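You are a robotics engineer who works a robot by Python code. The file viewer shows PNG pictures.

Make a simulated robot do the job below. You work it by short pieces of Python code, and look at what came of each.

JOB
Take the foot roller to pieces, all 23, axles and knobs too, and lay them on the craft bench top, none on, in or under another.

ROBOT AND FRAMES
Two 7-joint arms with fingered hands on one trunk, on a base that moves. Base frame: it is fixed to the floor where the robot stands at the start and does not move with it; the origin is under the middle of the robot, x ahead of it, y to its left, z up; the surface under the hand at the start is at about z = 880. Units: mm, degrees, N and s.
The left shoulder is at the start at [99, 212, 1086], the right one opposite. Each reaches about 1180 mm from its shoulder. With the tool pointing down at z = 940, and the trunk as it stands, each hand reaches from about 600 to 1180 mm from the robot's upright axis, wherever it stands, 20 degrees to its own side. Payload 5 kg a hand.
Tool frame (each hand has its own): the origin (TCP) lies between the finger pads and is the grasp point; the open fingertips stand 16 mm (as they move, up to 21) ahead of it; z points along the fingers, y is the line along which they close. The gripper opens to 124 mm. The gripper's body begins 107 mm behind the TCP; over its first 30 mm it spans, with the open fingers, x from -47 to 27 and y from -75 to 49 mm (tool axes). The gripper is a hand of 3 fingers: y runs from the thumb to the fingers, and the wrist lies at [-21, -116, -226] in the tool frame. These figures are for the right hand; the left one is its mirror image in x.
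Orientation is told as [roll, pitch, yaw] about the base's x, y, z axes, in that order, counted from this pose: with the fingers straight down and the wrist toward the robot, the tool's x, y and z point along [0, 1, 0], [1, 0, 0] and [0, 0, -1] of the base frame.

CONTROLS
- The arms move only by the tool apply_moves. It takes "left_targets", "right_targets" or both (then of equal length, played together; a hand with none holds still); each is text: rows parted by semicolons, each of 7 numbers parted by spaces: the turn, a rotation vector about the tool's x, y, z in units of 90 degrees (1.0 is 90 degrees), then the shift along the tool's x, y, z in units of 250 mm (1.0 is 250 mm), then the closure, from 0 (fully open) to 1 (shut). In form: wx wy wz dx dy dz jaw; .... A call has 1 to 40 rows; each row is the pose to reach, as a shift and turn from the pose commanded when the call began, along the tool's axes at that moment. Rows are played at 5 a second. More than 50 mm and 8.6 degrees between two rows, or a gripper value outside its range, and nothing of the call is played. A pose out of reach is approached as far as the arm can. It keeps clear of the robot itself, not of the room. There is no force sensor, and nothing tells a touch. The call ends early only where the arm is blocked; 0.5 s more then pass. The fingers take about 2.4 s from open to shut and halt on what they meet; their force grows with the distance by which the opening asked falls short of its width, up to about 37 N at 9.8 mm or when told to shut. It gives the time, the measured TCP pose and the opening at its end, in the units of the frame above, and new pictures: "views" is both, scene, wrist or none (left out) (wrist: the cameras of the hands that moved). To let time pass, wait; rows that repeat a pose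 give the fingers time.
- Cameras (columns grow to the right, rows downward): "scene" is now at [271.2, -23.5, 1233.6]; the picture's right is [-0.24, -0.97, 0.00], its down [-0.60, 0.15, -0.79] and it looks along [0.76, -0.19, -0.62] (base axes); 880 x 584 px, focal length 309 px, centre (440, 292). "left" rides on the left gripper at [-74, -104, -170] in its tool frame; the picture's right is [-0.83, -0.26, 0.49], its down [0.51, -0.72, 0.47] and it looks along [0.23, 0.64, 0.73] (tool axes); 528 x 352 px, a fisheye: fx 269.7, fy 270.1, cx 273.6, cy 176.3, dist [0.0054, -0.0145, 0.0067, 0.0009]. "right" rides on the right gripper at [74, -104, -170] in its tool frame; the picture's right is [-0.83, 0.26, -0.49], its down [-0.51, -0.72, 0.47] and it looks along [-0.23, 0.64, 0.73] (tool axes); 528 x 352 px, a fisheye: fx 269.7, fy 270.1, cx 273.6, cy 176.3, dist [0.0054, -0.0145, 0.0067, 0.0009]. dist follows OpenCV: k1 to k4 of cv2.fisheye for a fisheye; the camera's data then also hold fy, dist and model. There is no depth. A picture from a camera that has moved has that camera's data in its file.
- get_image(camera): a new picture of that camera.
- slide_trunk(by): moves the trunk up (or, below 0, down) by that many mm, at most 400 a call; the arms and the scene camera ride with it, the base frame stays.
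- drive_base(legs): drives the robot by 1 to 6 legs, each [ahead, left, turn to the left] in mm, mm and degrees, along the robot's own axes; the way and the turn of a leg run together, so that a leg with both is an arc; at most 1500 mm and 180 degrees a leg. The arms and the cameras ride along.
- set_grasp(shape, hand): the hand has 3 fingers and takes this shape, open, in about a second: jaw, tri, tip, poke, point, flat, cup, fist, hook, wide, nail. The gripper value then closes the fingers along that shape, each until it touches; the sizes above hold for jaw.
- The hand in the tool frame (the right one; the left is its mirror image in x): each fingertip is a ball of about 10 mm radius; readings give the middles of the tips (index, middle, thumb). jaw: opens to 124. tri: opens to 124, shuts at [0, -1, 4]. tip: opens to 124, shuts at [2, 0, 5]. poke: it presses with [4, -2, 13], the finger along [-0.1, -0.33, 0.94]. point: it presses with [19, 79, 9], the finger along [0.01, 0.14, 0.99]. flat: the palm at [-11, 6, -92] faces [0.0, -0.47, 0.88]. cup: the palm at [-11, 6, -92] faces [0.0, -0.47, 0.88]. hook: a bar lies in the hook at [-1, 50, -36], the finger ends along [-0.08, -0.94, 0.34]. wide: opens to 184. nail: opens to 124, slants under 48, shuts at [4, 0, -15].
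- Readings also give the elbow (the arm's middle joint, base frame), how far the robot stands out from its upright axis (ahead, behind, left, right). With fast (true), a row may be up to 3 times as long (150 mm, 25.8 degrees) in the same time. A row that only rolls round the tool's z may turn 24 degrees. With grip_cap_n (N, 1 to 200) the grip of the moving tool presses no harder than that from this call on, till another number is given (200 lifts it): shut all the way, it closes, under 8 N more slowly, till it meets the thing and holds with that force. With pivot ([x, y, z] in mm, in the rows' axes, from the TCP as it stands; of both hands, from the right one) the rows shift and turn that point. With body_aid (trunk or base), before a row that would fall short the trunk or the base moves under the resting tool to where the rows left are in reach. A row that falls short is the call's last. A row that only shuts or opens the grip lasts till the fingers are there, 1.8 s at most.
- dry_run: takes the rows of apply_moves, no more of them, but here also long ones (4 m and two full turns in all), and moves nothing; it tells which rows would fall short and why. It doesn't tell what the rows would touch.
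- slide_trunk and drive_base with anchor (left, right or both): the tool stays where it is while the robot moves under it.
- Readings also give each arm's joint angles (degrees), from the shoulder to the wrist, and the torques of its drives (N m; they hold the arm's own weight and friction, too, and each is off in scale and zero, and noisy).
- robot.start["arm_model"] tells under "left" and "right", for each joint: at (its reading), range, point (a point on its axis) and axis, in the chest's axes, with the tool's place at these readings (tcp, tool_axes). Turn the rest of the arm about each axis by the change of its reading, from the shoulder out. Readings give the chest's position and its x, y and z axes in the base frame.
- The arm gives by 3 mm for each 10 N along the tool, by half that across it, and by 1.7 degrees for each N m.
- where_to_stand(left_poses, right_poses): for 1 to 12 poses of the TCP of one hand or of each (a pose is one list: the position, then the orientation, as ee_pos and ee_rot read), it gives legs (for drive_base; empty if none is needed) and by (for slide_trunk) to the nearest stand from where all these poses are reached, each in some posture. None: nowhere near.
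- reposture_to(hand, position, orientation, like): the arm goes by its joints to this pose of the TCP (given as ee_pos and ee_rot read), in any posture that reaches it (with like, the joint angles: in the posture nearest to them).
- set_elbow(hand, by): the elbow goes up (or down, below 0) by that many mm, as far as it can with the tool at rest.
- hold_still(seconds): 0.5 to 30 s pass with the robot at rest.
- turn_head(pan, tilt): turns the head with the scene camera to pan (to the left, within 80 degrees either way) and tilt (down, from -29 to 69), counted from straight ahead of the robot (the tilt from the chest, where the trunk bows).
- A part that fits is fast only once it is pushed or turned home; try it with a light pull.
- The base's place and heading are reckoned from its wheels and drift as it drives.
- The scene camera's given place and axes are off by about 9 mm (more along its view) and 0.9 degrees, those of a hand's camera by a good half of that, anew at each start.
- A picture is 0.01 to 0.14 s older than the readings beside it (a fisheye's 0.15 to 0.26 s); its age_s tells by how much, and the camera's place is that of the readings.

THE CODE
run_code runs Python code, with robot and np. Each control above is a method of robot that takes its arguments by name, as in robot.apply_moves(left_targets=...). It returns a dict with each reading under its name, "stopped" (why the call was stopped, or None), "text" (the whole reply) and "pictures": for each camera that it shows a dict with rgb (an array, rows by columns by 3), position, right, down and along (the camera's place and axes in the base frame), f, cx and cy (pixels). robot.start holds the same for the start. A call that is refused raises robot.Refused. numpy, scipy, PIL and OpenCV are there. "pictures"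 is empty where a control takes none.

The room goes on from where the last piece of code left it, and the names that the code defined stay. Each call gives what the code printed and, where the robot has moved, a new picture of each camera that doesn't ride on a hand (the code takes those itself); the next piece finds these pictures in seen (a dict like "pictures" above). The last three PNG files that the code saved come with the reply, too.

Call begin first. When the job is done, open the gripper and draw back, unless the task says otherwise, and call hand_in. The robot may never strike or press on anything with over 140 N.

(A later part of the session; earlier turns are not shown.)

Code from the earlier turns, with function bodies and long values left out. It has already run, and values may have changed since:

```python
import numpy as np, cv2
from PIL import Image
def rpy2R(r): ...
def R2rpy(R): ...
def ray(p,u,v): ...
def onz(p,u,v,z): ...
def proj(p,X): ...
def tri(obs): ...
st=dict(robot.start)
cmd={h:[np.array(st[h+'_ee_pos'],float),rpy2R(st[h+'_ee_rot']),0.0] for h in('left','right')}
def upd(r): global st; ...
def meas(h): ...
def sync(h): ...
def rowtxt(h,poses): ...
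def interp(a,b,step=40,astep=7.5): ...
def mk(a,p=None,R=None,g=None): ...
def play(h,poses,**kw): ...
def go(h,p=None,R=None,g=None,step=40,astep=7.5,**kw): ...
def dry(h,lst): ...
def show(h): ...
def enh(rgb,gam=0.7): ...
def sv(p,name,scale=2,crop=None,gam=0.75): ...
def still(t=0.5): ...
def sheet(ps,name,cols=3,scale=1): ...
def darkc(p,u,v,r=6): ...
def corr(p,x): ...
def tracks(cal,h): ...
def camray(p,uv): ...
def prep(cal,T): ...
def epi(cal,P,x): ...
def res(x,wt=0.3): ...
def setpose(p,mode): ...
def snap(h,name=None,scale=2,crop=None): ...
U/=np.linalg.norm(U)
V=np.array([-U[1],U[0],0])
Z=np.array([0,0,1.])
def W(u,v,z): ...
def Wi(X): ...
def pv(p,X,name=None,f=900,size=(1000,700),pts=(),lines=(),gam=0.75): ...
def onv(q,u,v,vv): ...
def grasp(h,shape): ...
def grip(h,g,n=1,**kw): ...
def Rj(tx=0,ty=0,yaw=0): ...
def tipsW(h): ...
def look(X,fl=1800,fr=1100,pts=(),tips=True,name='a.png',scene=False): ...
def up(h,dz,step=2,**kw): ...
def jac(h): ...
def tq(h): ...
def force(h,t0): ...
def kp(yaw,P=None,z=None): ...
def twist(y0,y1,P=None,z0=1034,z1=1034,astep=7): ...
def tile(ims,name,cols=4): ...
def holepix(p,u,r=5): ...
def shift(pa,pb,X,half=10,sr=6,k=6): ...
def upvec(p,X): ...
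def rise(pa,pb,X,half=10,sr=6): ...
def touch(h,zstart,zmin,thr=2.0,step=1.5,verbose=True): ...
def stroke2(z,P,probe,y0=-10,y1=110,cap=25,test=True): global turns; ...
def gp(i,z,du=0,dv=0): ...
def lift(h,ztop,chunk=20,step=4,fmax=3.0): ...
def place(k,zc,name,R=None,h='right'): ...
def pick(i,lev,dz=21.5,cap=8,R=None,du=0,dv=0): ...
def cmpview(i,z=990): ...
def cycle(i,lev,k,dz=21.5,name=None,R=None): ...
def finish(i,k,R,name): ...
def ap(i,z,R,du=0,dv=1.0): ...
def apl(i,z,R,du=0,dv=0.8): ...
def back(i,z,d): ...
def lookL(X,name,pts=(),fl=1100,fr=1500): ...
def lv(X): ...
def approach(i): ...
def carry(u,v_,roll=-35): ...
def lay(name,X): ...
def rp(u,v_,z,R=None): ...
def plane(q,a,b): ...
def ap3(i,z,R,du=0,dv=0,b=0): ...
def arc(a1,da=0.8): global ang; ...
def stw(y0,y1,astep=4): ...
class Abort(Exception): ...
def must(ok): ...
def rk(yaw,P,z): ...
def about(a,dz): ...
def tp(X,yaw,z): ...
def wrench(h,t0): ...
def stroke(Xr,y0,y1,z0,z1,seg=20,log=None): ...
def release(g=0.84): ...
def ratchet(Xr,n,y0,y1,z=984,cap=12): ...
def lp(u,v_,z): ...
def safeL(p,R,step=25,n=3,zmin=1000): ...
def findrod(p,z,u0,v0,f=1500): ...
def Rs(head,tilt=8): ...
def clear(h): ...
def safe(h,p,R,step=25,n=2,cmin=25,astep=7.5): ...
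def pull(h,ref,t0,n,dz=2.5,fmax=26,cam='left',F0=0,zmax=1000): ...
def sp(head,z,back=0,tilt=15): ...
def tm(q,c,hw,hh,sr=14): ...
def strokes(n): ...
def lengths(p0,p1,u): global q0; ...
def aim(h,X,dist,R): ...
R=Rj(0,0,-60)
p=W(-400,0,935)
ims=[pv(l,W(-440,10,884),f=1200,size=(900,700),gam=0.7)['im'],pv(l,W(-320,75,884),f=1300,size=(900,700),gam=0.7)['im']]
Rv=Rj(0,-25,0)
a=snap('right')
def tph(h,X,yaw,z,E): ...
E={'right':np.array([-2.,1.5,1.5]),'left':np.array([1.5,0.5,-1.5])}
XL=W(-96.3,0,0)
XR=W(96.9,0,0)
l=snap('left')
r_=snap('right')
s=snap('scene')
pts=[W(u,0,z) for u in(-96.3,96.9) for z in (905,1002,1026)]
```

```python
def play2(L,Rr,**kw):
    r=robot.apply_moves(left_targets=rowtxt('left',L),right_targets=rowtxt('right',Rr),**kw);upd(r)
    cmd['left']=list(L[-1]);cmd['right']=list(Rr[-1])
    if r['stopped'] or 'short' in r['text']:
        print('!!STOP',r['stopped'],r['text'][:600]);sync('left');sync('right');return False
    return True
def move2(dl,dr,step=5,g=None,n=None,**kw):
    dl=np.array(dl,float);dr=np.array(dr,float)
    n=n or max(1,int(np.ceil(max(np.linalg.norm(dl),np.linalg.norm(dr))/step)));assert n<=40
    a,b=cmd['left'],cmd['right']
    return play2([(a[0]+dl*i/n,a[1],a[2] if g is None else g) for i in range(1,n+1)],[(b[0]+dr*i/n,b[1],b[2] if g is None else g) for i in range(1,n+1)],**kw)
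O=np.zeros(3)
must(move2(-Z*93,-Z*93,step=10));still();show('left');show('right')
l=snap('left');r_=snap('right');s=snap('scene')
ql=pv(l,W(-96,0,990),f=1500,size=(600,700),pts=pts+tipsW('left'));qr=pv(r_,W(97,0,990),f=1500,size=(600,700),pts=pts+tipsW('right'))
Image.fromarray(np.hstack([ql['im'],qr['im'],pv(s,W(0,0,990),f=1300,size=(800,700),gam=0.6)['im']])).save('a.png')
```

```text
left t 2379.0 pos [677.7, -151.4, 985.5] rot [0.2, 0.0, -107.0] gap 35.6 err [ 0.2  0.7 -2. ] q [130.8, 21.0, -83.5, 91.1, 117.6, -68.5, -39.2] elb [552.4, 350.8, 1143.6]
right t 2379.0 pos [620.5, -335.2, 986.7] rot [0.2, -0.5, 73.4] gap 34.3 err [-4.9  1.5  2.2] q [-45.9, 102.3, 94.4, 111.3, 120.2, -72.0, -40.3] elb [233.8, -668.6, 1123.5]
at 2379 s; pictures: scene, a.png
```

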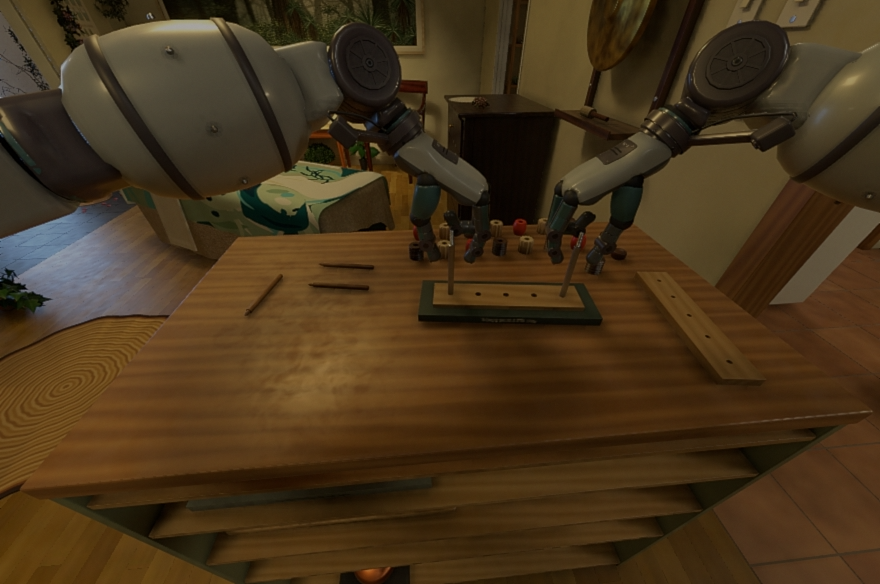

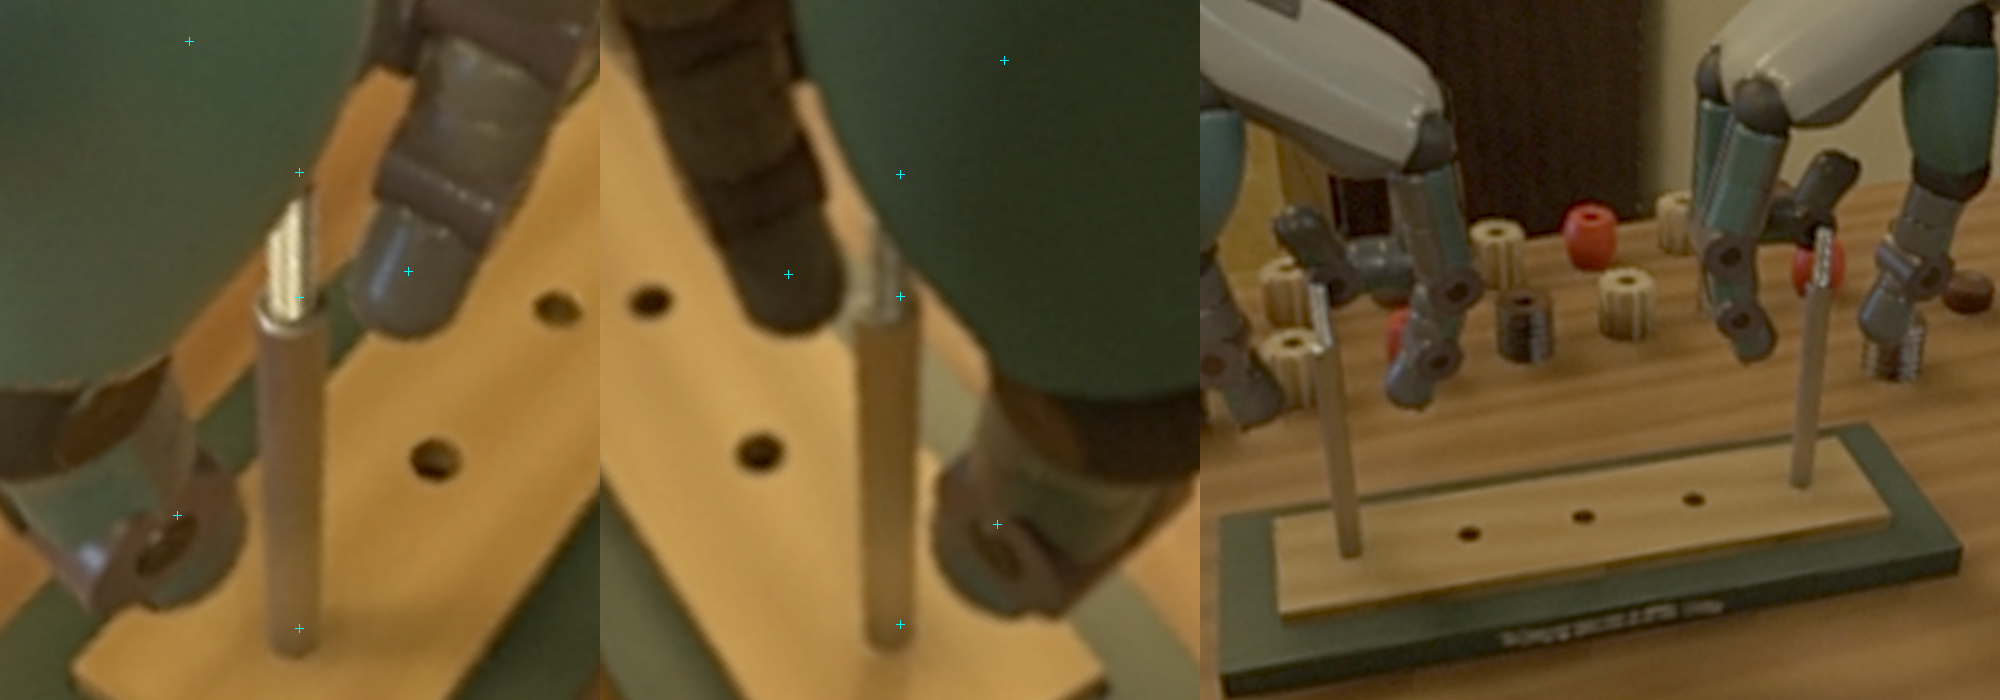

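```python
offs={}
for h,q,p,uv,px in (('left',ql,l,(290,310),-1.3),('right',qr,r_,(285,305),1.0)):
    T=onz(q,uv[0],uv[1],1001.5);pm,Rm=p['tool'];t_=Rm.T@(T-pm);print(h,Wi(T),t_,st[h+'_fingertips'])
    offs[h]=Rm@np.array([t_[0]-px,t_[1]+0.5,0])
print(offs)
must(move2(offs['left'],offs['right'],step=2));still()
tL0,tR0=tq('left'),tq('right')
must(move2(O,O,g=1.0,n=4,grip_cap_n=12));still()
for h in('left','right'): print(h,st[h+'_finger_gap'],st[h+'_fingertips'])
print(force('left',tL0),force('right',tR0))
l=snap('left');r_=snap('right');s=snap('scene')
Image.fromarray(np.hstack([pv(l,W(-96,0,990),f=1500,size=(600,700))['im'],pv(r_,W(97,0,990),f=1500,size=(600,700))['im'],pv(s,W(0,0,990),f=1300,size=(800,700),gam=0.6)['im']])).save('a.png')
```

```text
left [ -98.4   -0.1 1001.5] [ -0.3  -3.  -16. ] [[-0.1, 27.3, 4.8], [13.4, -3.9, -56.2], [-0.2, -28.2, 3.4]]
right [  96.7   -2.3 1001.5] [  0.6   0.4 -14.8] [[1.2, 27.5, 5.2], [-12.7, -4.8, -56.7], [0.2, -27.6, 4.5]]
{'left': array([1.7, 2.1, 0. ]), 'right': array([0.7, 0.7, 0. ])}
left 6.6 [[-3.5, 11.8, 5.3], [13.3, -3.2, -71.4], [-0.7, -11.9, 3.5]]
right 7.6 [[2.8, 11.4, 4.8], [-12.3, -2.8, -70.8], [-0.3, -13.3, 2.7]]
[0.3 0.5 1.3] [ 0.1 -0.3  0.8]
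at 2383 s; pictures: scene, a.png
```

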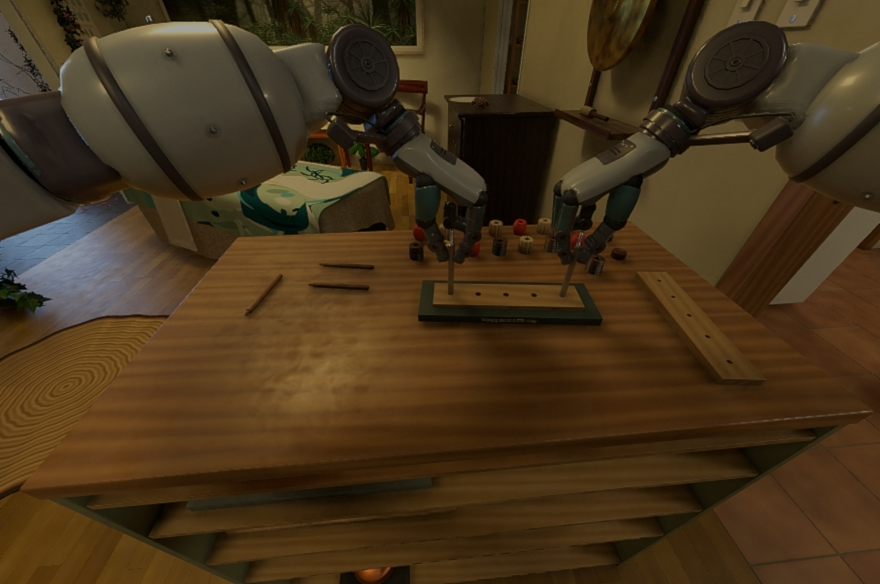

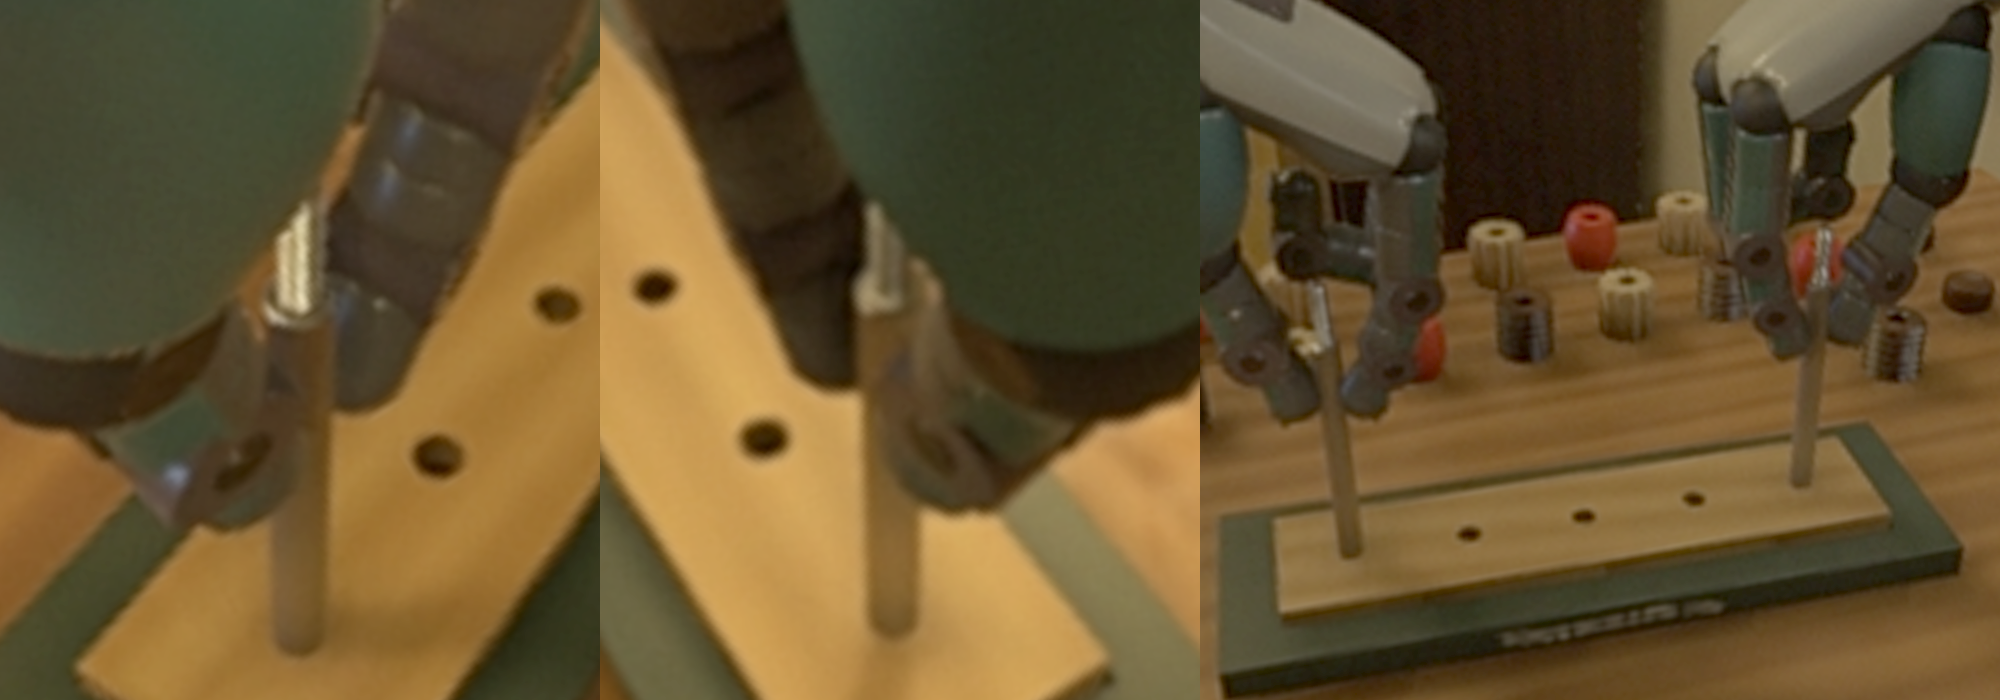

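```python
def sview(n=3):
    qs=[pv(snap('scene'),W(0,0,990),f=1950,size=(1200,900),gam=1) for _ in range(1)]
    return qs[0]
g_=lambda a:cv2.cvtColor(a,cv2.COLOR_RGB2GRAY).astype(np.float32)
def tm2(a,b,c,hw,hh,sr=16):
    t=g_(a['rgb'])[c[1]-hh:c[1]+hh,c[0]-hw:c[0]+hw];s=g_(b['rgb'])[c[1]-hh-sr:c[1]+hh+sr,c[0]-hw-sr:c[0]+hw+sr]
    m=cv2.matchTemplate(s,t,cv2.TM_CCOEFF_NORMED);j,i=np.unravel_index(m.argmax(),m.shape);i=min(max(i,1),2*sr-1);j=min(max(j,1),2*sr-1)
    return i+(m[j,i-1]-m[j,i+1])/(2*(m[j,i-1]-2*m[j,i]+m[j,i+1]))-sr
s0=sview()
sc=lambda x,y:(int((x-1200-400)*1.5+600),int((y-350)*1.5+450))
C=dict(Lstud=sc(1321,315),Lmid=sc(1339,450),Lfoot=sc(1350,545),Rstud=sc(1822,258),Rmid=sc(1811,385),Rfoot=sc(1802,475))
def report(tag):
    still();q=sview();d={k:tm2(s0,q,c,20,36) for k,c in C.items()};mm=193/((1802-1350)*1.5)
    FL,FR=force('left',tL0),force('right',tR0)
    print(tag,'F_u L %.1f R %.1f'%(FL@U,FR@U),'span change mm: stud %.2f mid %.2f foot %.2f'%tuple((d['R'+k]-d['L'+k])*mm for k in('stud','mid','foot')),'gaps',st['left_finger_gap'],st['right_finger_gap'])
    return q,max(abs(FL@U),abs(FR@U))
views=[s0];d=0
for k in range(5):
    must(move2(U*2,-U*2,step=1));d+=2;q,F=report('in %d'%d)
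    if F>9: break
views.append(q);must(move2(-U*d,U*d,step=1));report('zero');d=0
for k in range(5):
    must(move2(-U*2,U*2,step=1));d+=2;q,F=report('out %d'%d)
    if F>9: break
views.append(q);must(move2(U*d,-U*d,step=1));report('zero')
Image.fromarray(np.vstack([enh(v['rgb'],0.6)[280:780,100:1100] for v in views])).save('a.png')
```

```text
in 2 F_u L 2.5 R -3.7 span change mm: stud -0.09 mid 0.04 foot -0.00 gaps 6.6 7.6
in 4 F_u L 5.5 R -5.6 span change mm: stud 0.38 mid 0.21 foot 0.29 gaps 6.6 5.4
in 6 F_u L 7.3 R -8.1 span change mm: stud 0.26 mid 0.26 foot 0.19 gaps 4.7 4.7
in 8 F_u L 10.1 R -10.6 span change mm: stud 0.18 mid 0.10 foot 0.08 gaps 5.4 5.5
zero F_u L -1.2 R 0.1 span change mm: stud -0.00 mid 0.02 foot 0.02 gaps 4.9 4.5
out 2 F_u L -3.5 R 3.0 span change mm: stud -0.15 mid -0.05 foot -0.01 gaps 6.0 4.2
out 4 F_u L -5.8 R 3.7 span change mm: stud -0.35 mid -0.24 foot -0.23 gaps 5.4 5.7
out 6 F_u L -8.0 R 6.7 span change mm: stud -0.45 mid -0.33 foot -0.13 gaps 5.5 5.9
out 8 F_u L -10.7 R 8.0 span change mm: stud -1.28 mid -0.49 foot -0.27 gaps 6.1 5.0
zero F_u L -1.0 R -0.4 span change mm: stud -1.65 mid -1.15 foot -0.65 gaps 7.1 5.7
at 2399 s; pictures: scene, a.png
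```

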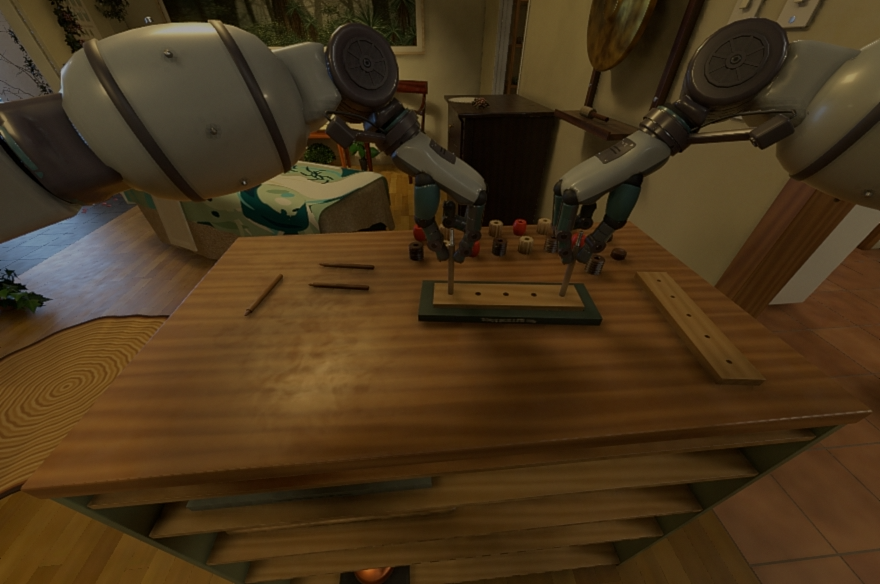

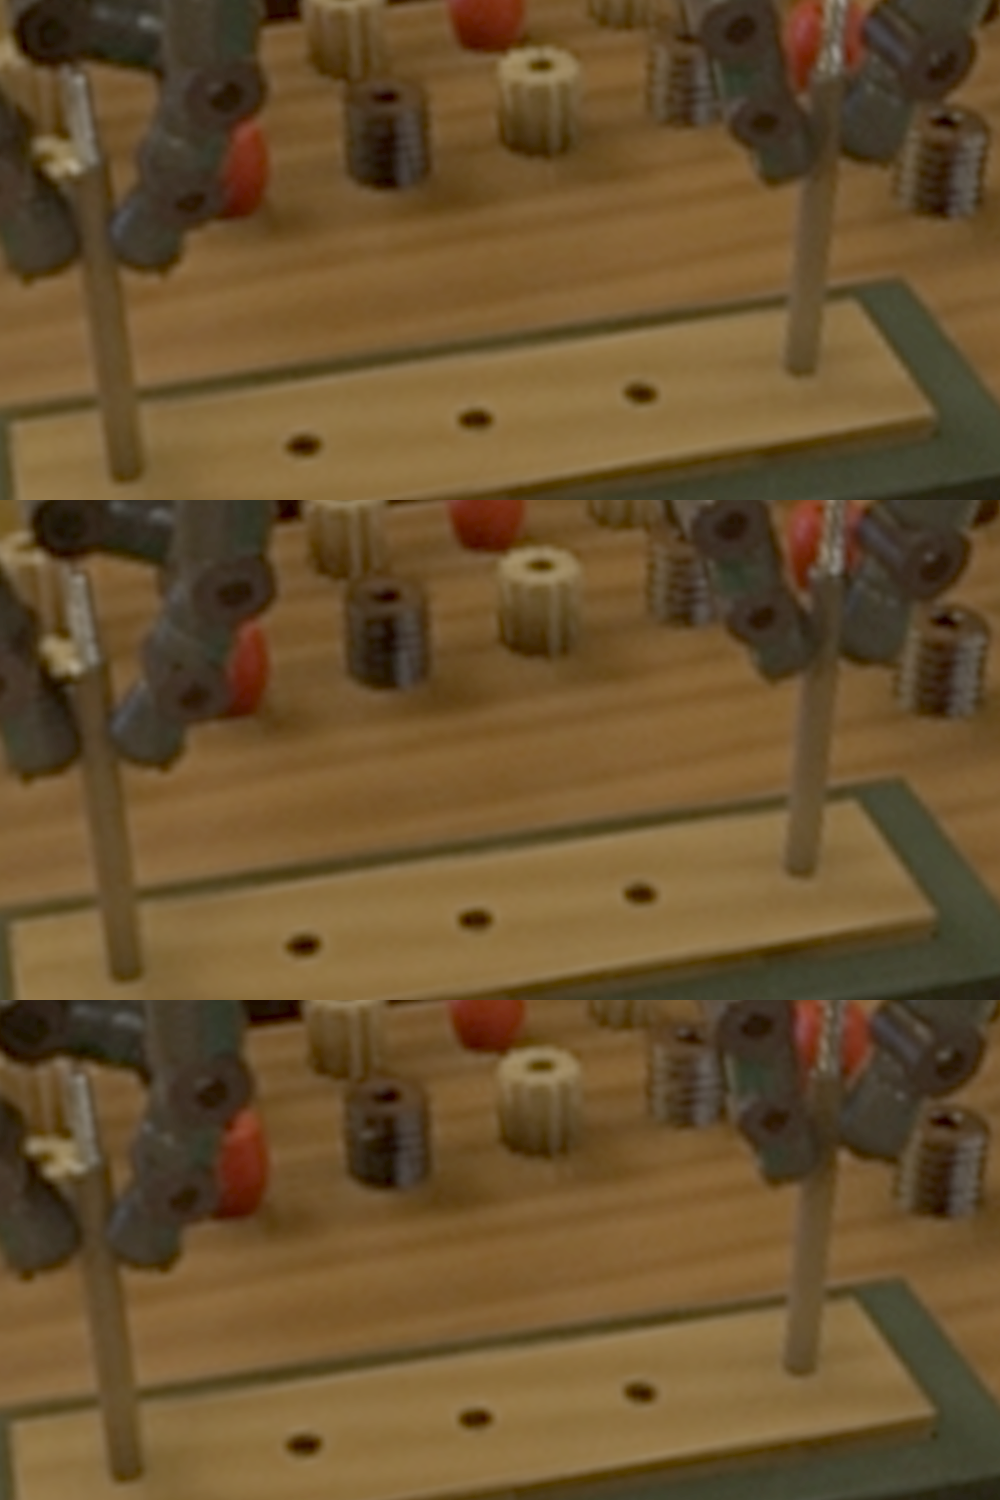

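```python
must(move2(O,O,g=1.0,n=2,grip_cap_n=3))
for g in (0.93,0.88,0.8): must(move2(O,O,g=g,n=2))
still(1)
l=snap('left');r_=snap('right');s=snap('scene')
ql=pv(l,W(-98,0,990),f=1500,size=(600,700),pts=tipsW('left'));qr=pv(r_,W(97,-2,990),f=1500,size=(600,700),pts=tipsW('right'))
Image.fromarray(np.hstack([ql['im'],qr['im'],pv(s,W(0,0,990),f=1300,size=(800,700),gam=0.6)['im']])).save('a.png');show('left');show('right')
```

```text
left t 2403.8 pos [679.0, -149.1, 986.3] rot [0.2, 0.0, -107.0] gap 21.4 err [-0.1  1.  -1.2] q [130.2, 21.1, -82.8, 90.9, 117.1, -69.1, -39.3] elb [551.5, 356.0, 1139.8]
right t 2403.8 pos [623.3, -333.7, 988.5] rot [0.1, 0.0, 73.4] gap 24.1 err [-2.8  2.3  4. ] q [-44.9, 102.6, 93.4, 111.2, 120.1, -72.2, -40.2] elb [233.9, -668.2, 1122.2]
at 2404 s; pictures: scene, a.png
```

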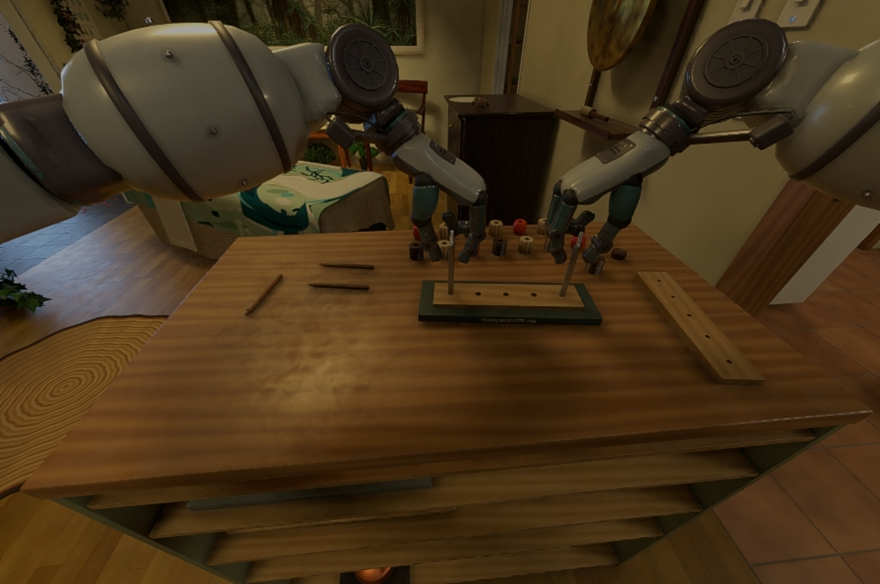

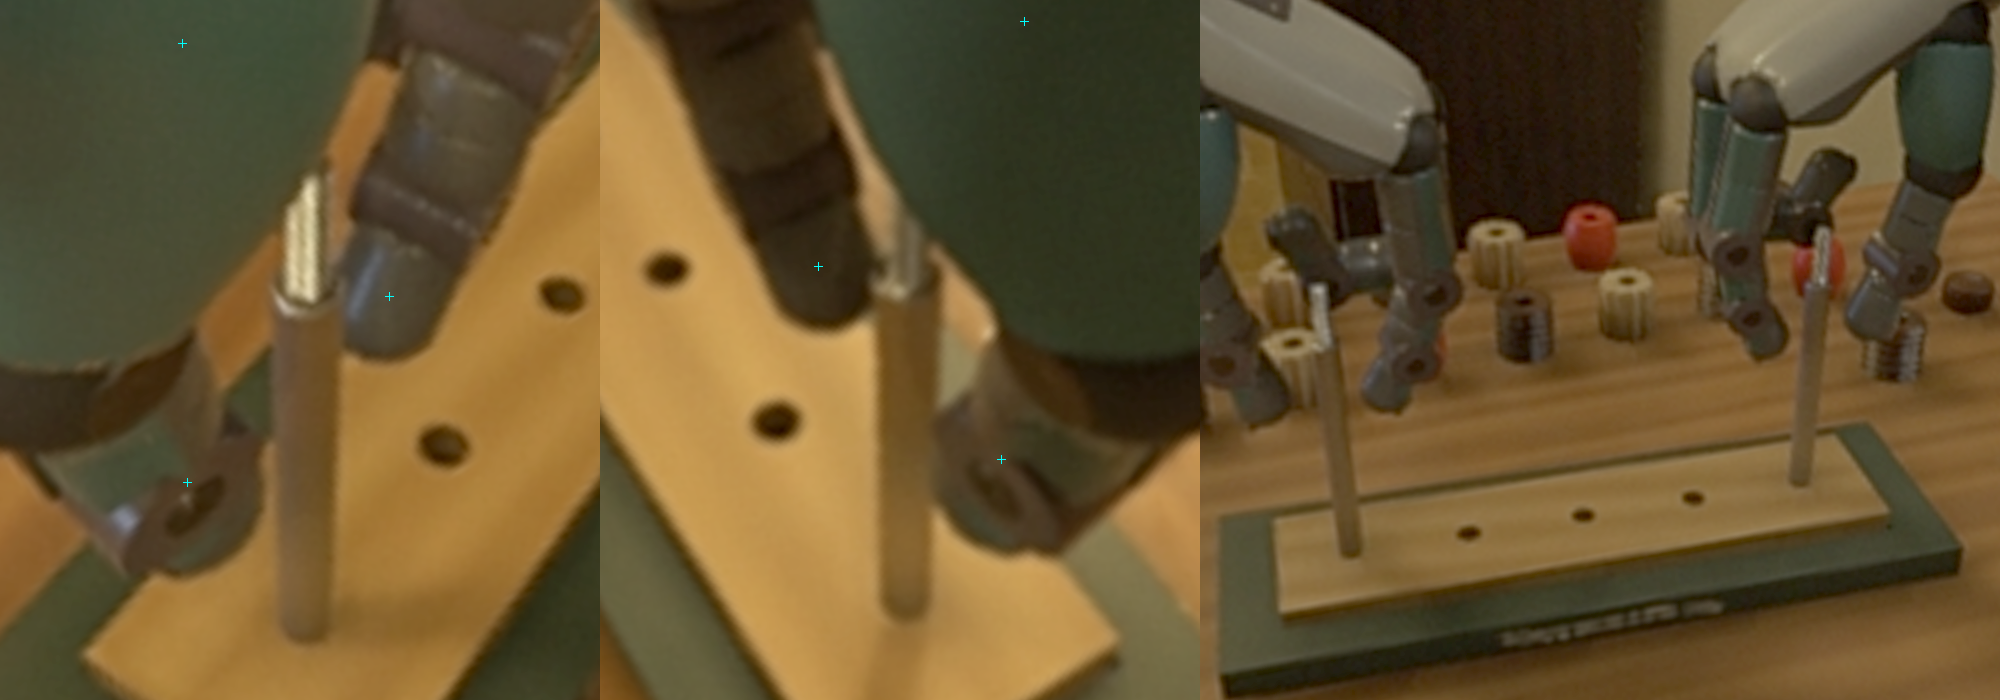

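```python
offs={}
for h,q,p,uv,px in (('left',ql,l,(307,294),-1.6),('right',qr,r_,(305,277),1.2)):
    T=onz(q,uv[0],uv[1],1001.5);pm,Rm=p['tool'];t_=Rm.T@(T-pm);print(h,Wi(T),t_,st[h+'_fingertips'])
    offs[h]=Rm@np.array([t_[0]-px,t_[1]+0.5,0])
print(offs)
must(move2(offs['left']-Z*2,offs['right']-Z*4,step=2));still()
tL0,tR0=tq('left'),tq('right')
must(move2(O,O,g=1.0,n=4,grip_cap_n=11));still(1)
def stat(tag):
    print(tag,*['%s gap %.1f ix %s th %s F %s z %.1f |'%(h,st[h+'_finger_gap'],st[h+'_fingertips'][0][:2],st[h+'_fingertips'][2][:2],force(h,t),st[h+'_ee_pos'][2]) for h,t in(('left',tL0),('right',tR0))])
stat('closed');zL0,zR0=cmd['left'][0][2],cmd['right'][0][2];print(st['left_ee_pos'],st['right_ee_pos'])
for k in range(3):
    must(move2(Z*4.5,Z*4.5,step=1.5));still();stat('up')
def view3(dv=0,name='a.png'):
    l=snap('left');r_=snap('right');s=snap('scene')
    Image.fromarray(np.hstack([pv(l,W(-98,dv,975),f=1100,size=(550,700))['im'],pv(r_,W(97,dv,975),f=1100,size=(550,700))['im'],pv(s,W(0,dv*0.7,950),f=1200,size=(900,700),gam=0.6)['im']])).save(name)
view3()
```

```text
left [ -96.8   -0.3 1001.5] [ -1.1   1.2 -15.2] [[-1.7, 21.6, 5.0], [13.3, -4.0, -55.6], [1.3, -23.2, 3.3]]
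right [  93.9    0.8 1001.5] [ -0.4   0.9 -13. ] [[2.0, 22.0, 4.7], [-13.1, -4.4, -57.4], [-0.9, -23.1, 2.7]]
{'left': array([ 0. , -1.8,  0. ]), 'right': array([ 1.9,  0.9, -0. ])}
closed left gap 3.8 ix [-3.2, 11.3] th [0.6, -13.3] F [-0.8 -0.9  0.4] z 983.7 | right gap 5.9 ix [2.8, 10.0] th [0.2, -14.0] F [ 1.   1.2 -0.7] z 982.8 |
[679.7, -150.9, 983.7] [624.7, -333.6, 982.8]
up left gap 3.8 ix [-3.2, 11.3] th [0.1, -13.5] F [-0.5 -0.1  1.6] z 988.0 | right gap 5.9 ix [2.6, 11.1] th [0.2, -14.0] F [1.  0.8 0.3] z 987.6 |
up left gap 4.7 ix [-3.2, 11.3] th [0.0, -12.2] F [-0.1 -0.2  1.4] z 992.9 | right gap 5.8 ix [2.6, 11.1] th [0.4, -14.2] F [0.8 0.7 0.5] z 992.5 |
up left gap 4.8 ix [-3.2, 11.3] th [0.0, -12.2] F [-0.3 -0.3  1.4] z 996.3 | right gap 5.8 ix [2.6, 11.1] th [0.1, -13.4] F [0.6 0.8 0.5] z 997.7 |
at 2413 s; pictures: scene, a.png
```

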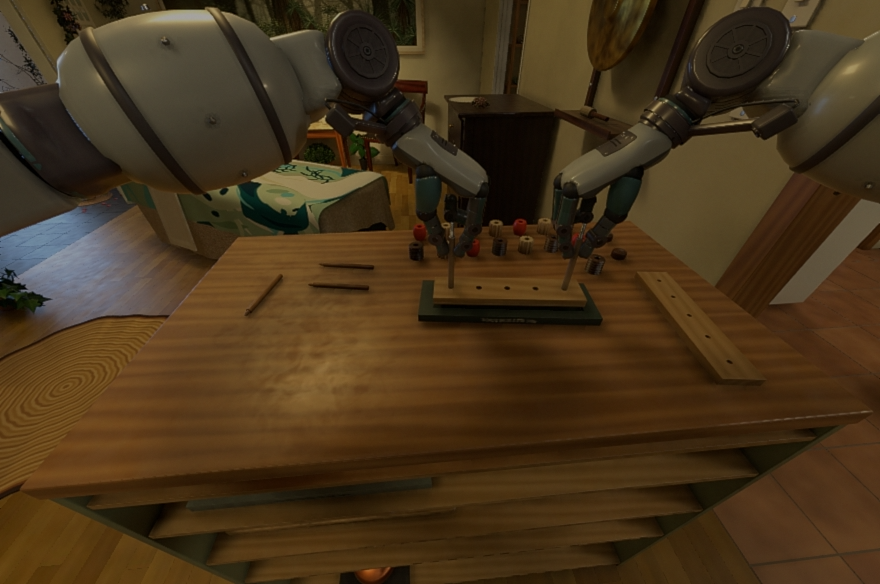

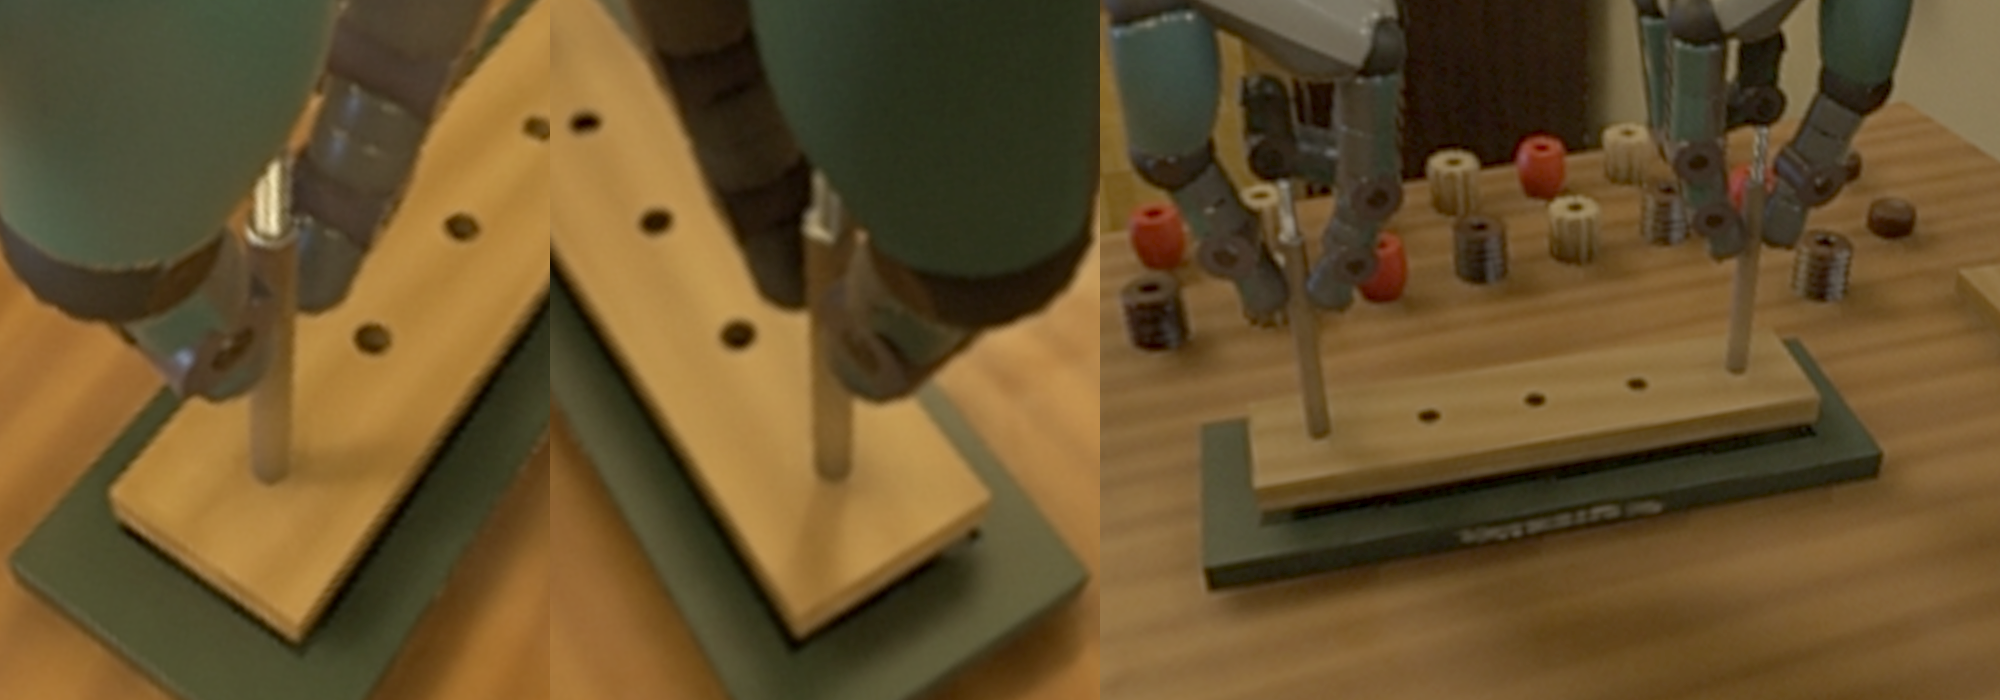

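```python
must(move2(Z*2,Z*2,step=1))
for k in range(4):
    must(move2(-V*30,-V*30,step=3));stat('carry');print(round(clear('left')),round(clear('right')),st['right_joint angles'])
    must(min(st['left_finger_gap'],st['right_finger_gap'])>1.5)
still();view3(-120)
```

```text
carry left gap 4.8 ix [-3.2, 11.3] th [0.0, -12.8] F [ 0.3 -0.   0.9] z 999.2 | right gap 5.0 ix [4.7, 10.5] th [1.8, -13.4] F [ 1.2  0.6 -1.5] z 1000.6 |
176 183 [-42.8, 100.7, 93.5, 115.1, 120.5, -72.5, -37.5]
carry left gap 5.9 ix [-3.2, 11.3] th [-0.2, -12.0] F [ 0.5 -1.6 -0.4] z 998.1 | right gap 5.0 ix [4.7, 10.5] th [1.8, -13.4] F [ 2.   2.6 -3.5] z 997.6 |
178 185 [-41.8, 98.2, 92.9, 119.6, 120.4, -71.8, -35.5]
carry left gap 7.3 ix [-2.9, 12.6] th [-0.2, -12.0] F [ 1.4 -2.3 -2.4] z 999.1 | right gap 5.4 ix [2.8, 10.7] th [1.8, -13.4] F [ 2.5  2.1 -5.3] z 999.6 |
182 189 [-41.4, 95.9, 93.6, 123.9, 120.4, -71.5, -33.3]
carry left gap 7.3 ix [-2.9, 12.6] th [1.6, -11.6] F [ 1.7 -2.2 -2.8] z 1000.0 | right gap 5.9 ix [2.8, 10.7] th [1.8, -13.4] F [ 3.7  3.3 -8.1] z 999.4 |
181 189 [-40.1, 93.6, 93.3, 128.0, 120.5, -71.1, -31.2]
at 2425 s; pictures: scene, a.png
```

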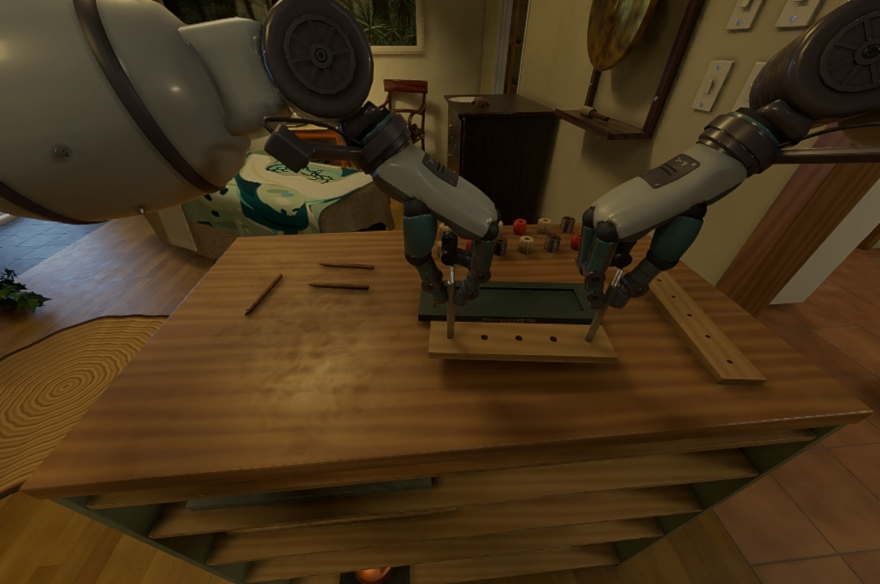

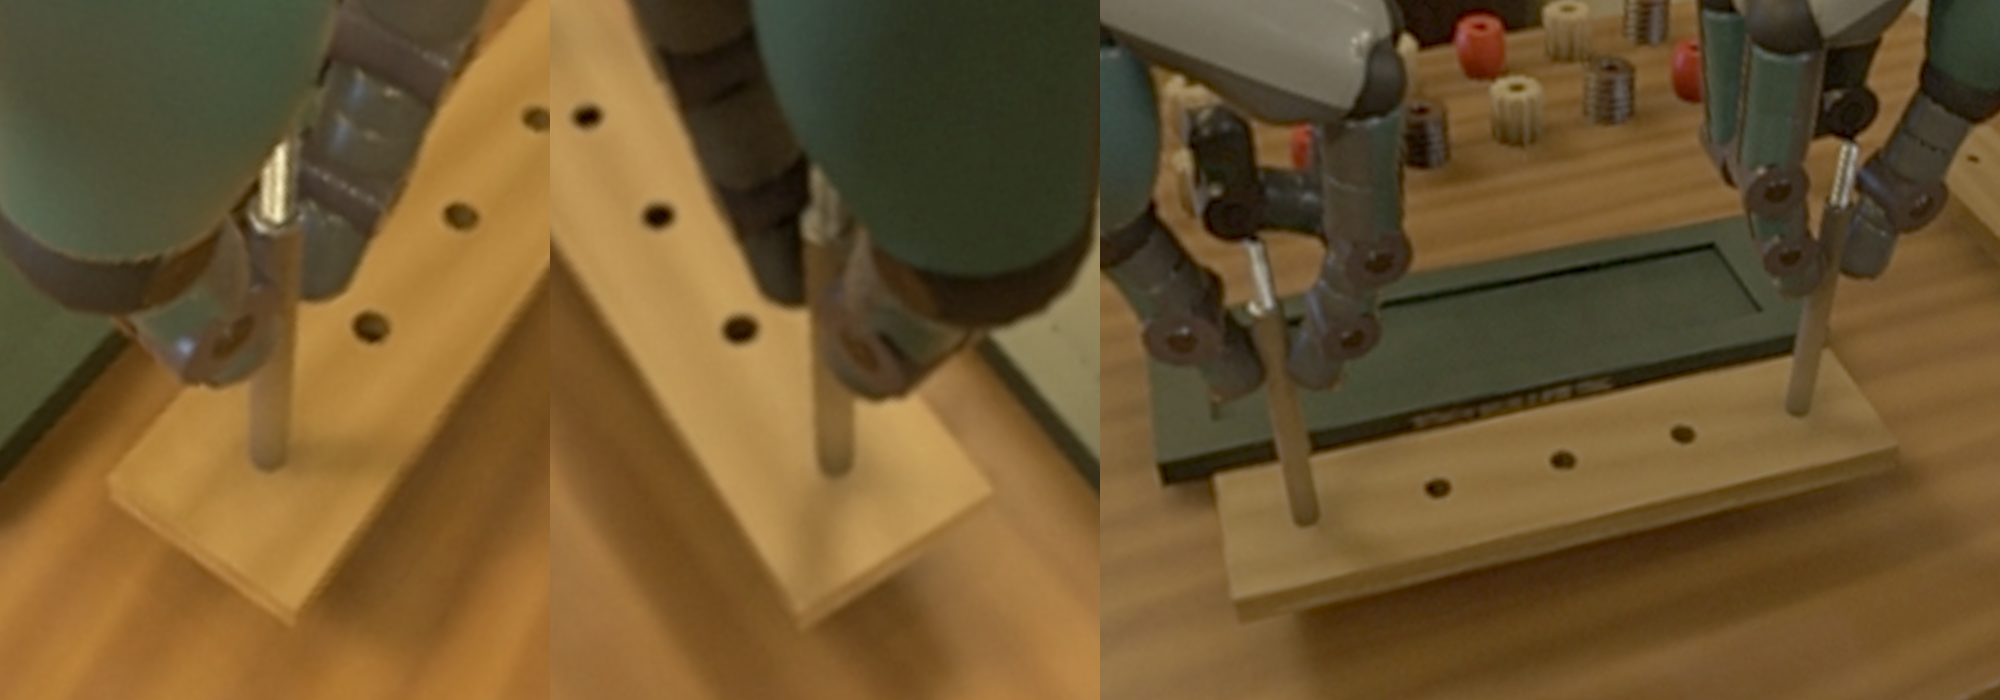

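```python
must(move2(-Z*18,-Z*18,step=2));still()
tL0,tR0=tq('left'),tq('right');done={'left':False,'right':False}
for k in range(9):
    must(move2(O if done['left'] else -Z*1.5,O if done['right'] else -Z*1.5,step=1.5));still();stat(k)
    for h,t in(('left',tL0),('right',tR0)):
        if force(h,t)[2]<-2.2: done[h]=True
    if all(done.values()): break
print(done);view3(-120)
```

```text
0 left gap 6.7 ix [-4.0, 13.1] th [-0.2, -11.6] F [-0.3 -1.1 -0.4] z 979.0 | right gap 6.0 ix [2.8, 10.7] th [0.6, -13.9] F [ 0.1  0.7 -0.3] z 979.1 |
1 left gap 6.7 ix [-4.0, 13.1] th [-0.2, -11.6] F [-0.3 -0.6 -0.1] z 977.3 | right gap 6.2 ix [2.8, 10.7] th [0.6, -13.9] F [-0.3  0.1  0.6] z 978.8 |
2 left gap 6.7 ix [-4.0, 13.1] th [-0.2, -11.6] F [-0.3 -1.3 -0.4] z 977.5 | right gap 6.5 ix [3.0, 10.1] th [0.6, -13.9] F [-0.1  0.6 -0.2] z 978.2 |
3 left gap 6.7 ix [-4.0, 13.1] th [-0.2, -11.6] F [-0.2 -0.2 -0.5] z 974.9 | right gap 6.5 ix [3.0, 10.1] th [0.6, -13.9] F [-0.1  0.1 -0. ] z 975.3 |
4 left gap 6.7 ix [-4.0, 13.1] th [-0.2, -11.6] F [-0.3 -1.6 -0.1] z 972.2 | right gap 6.5 ix [3.6, 9.3] th [0.6, -13.9] F [-0.1  1.1  0.1] z 973.6 |
5 left gap 6.7 ix [-4.0, 13.1] th [-0.2, -11.6] F [-0.7 -0.2 -1.6] z 971.6 | right gap 6.5 ix [2.1, 10.4] th [0.6, -13.9] F [-0.2 -0.  -0.1] z 971.4 |
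6 left gap 6.7 ix [-4.0, 13.1] th [-0.2, -11.6] F [-0.8 -0.1 -3.5] z 971.2 | right gap 6.6 ix [2.1, 10.4] th [0.6, -13.9] F [-1.3 -0.2 -1.9] z 972.6 |
7 left gap 6.7 ix [-4.0, 13.1] th [-0.2, -11.6] F [-1.2 -0.  -3.5] z 971.1 | right gap 6.7 ix [2.1, 10.4] th [0.6, -13.9] F [-1.7 -0.1 -3.8] z 972.1 |
{'left': True, 'right': True}
at 2436 s; pictures: scene, a.png
```

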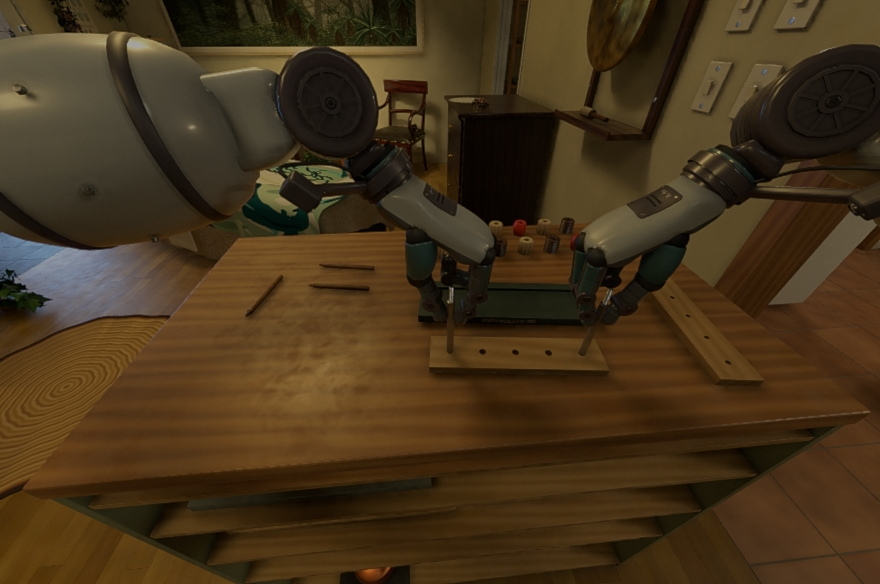

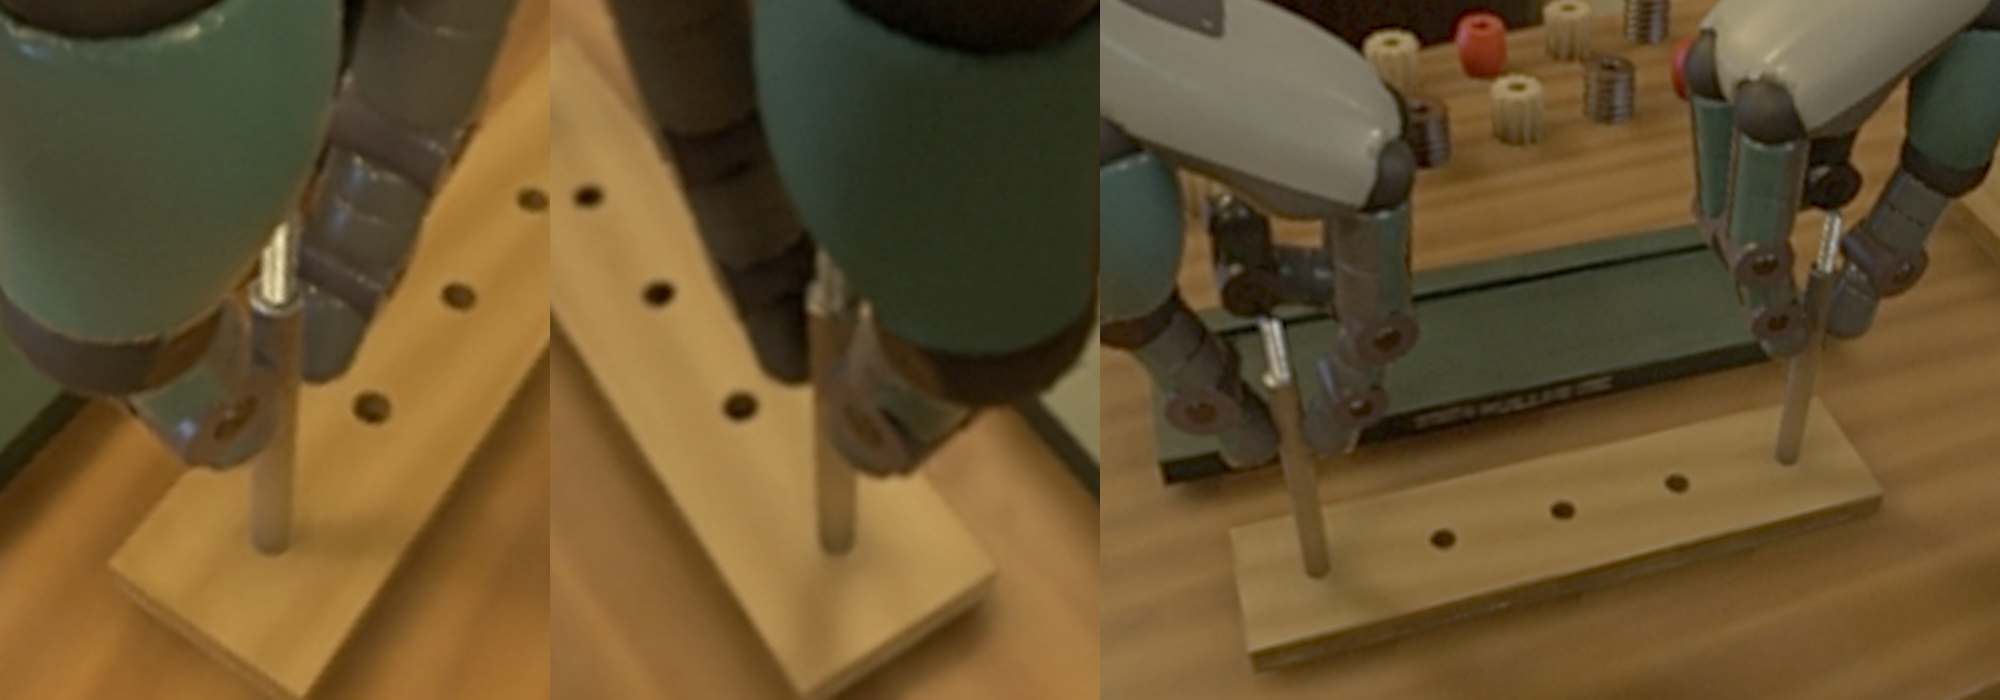

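```python
must(move2(Z*1.0,Z*1.0,step=1))
must(move2(O,O,g=1.0,n=3,grip_cap_n=3))
for g in (0.93,0.88,0.8,0.7): must(move2(O,O,g=g,n=2))
still(1)
must(move2(Z*30,Z*30,step=5));must(move2(Z*80,Z*80,step=15));still(1)
view3(-120);show('left');show('right')
```

```text
left t 2451.2 pos [562.4, -116.6, 1079.2] rot [0.2, 0.0, -107.0] gap 33.6 err [-1.8  0.8 -4.3] q [137.9, 27.9, -78.7, 107.1, 121.5, -69.2, -26.3] elb [521.2, 405.1, 1197.3]
right t 2451.2 pos [511.1, -299.8, 1080.9] rot [0.1, 0.0, 73.4] gap 32.6 err [-1.9  0.8  3.9] q [-35.7, 97.1, 99.4, 123.9, 125.6, -78.6, -26.9] elb [182.6, -681.8, 1132.3]
at 2451 s; pictures: scene, a.png
```

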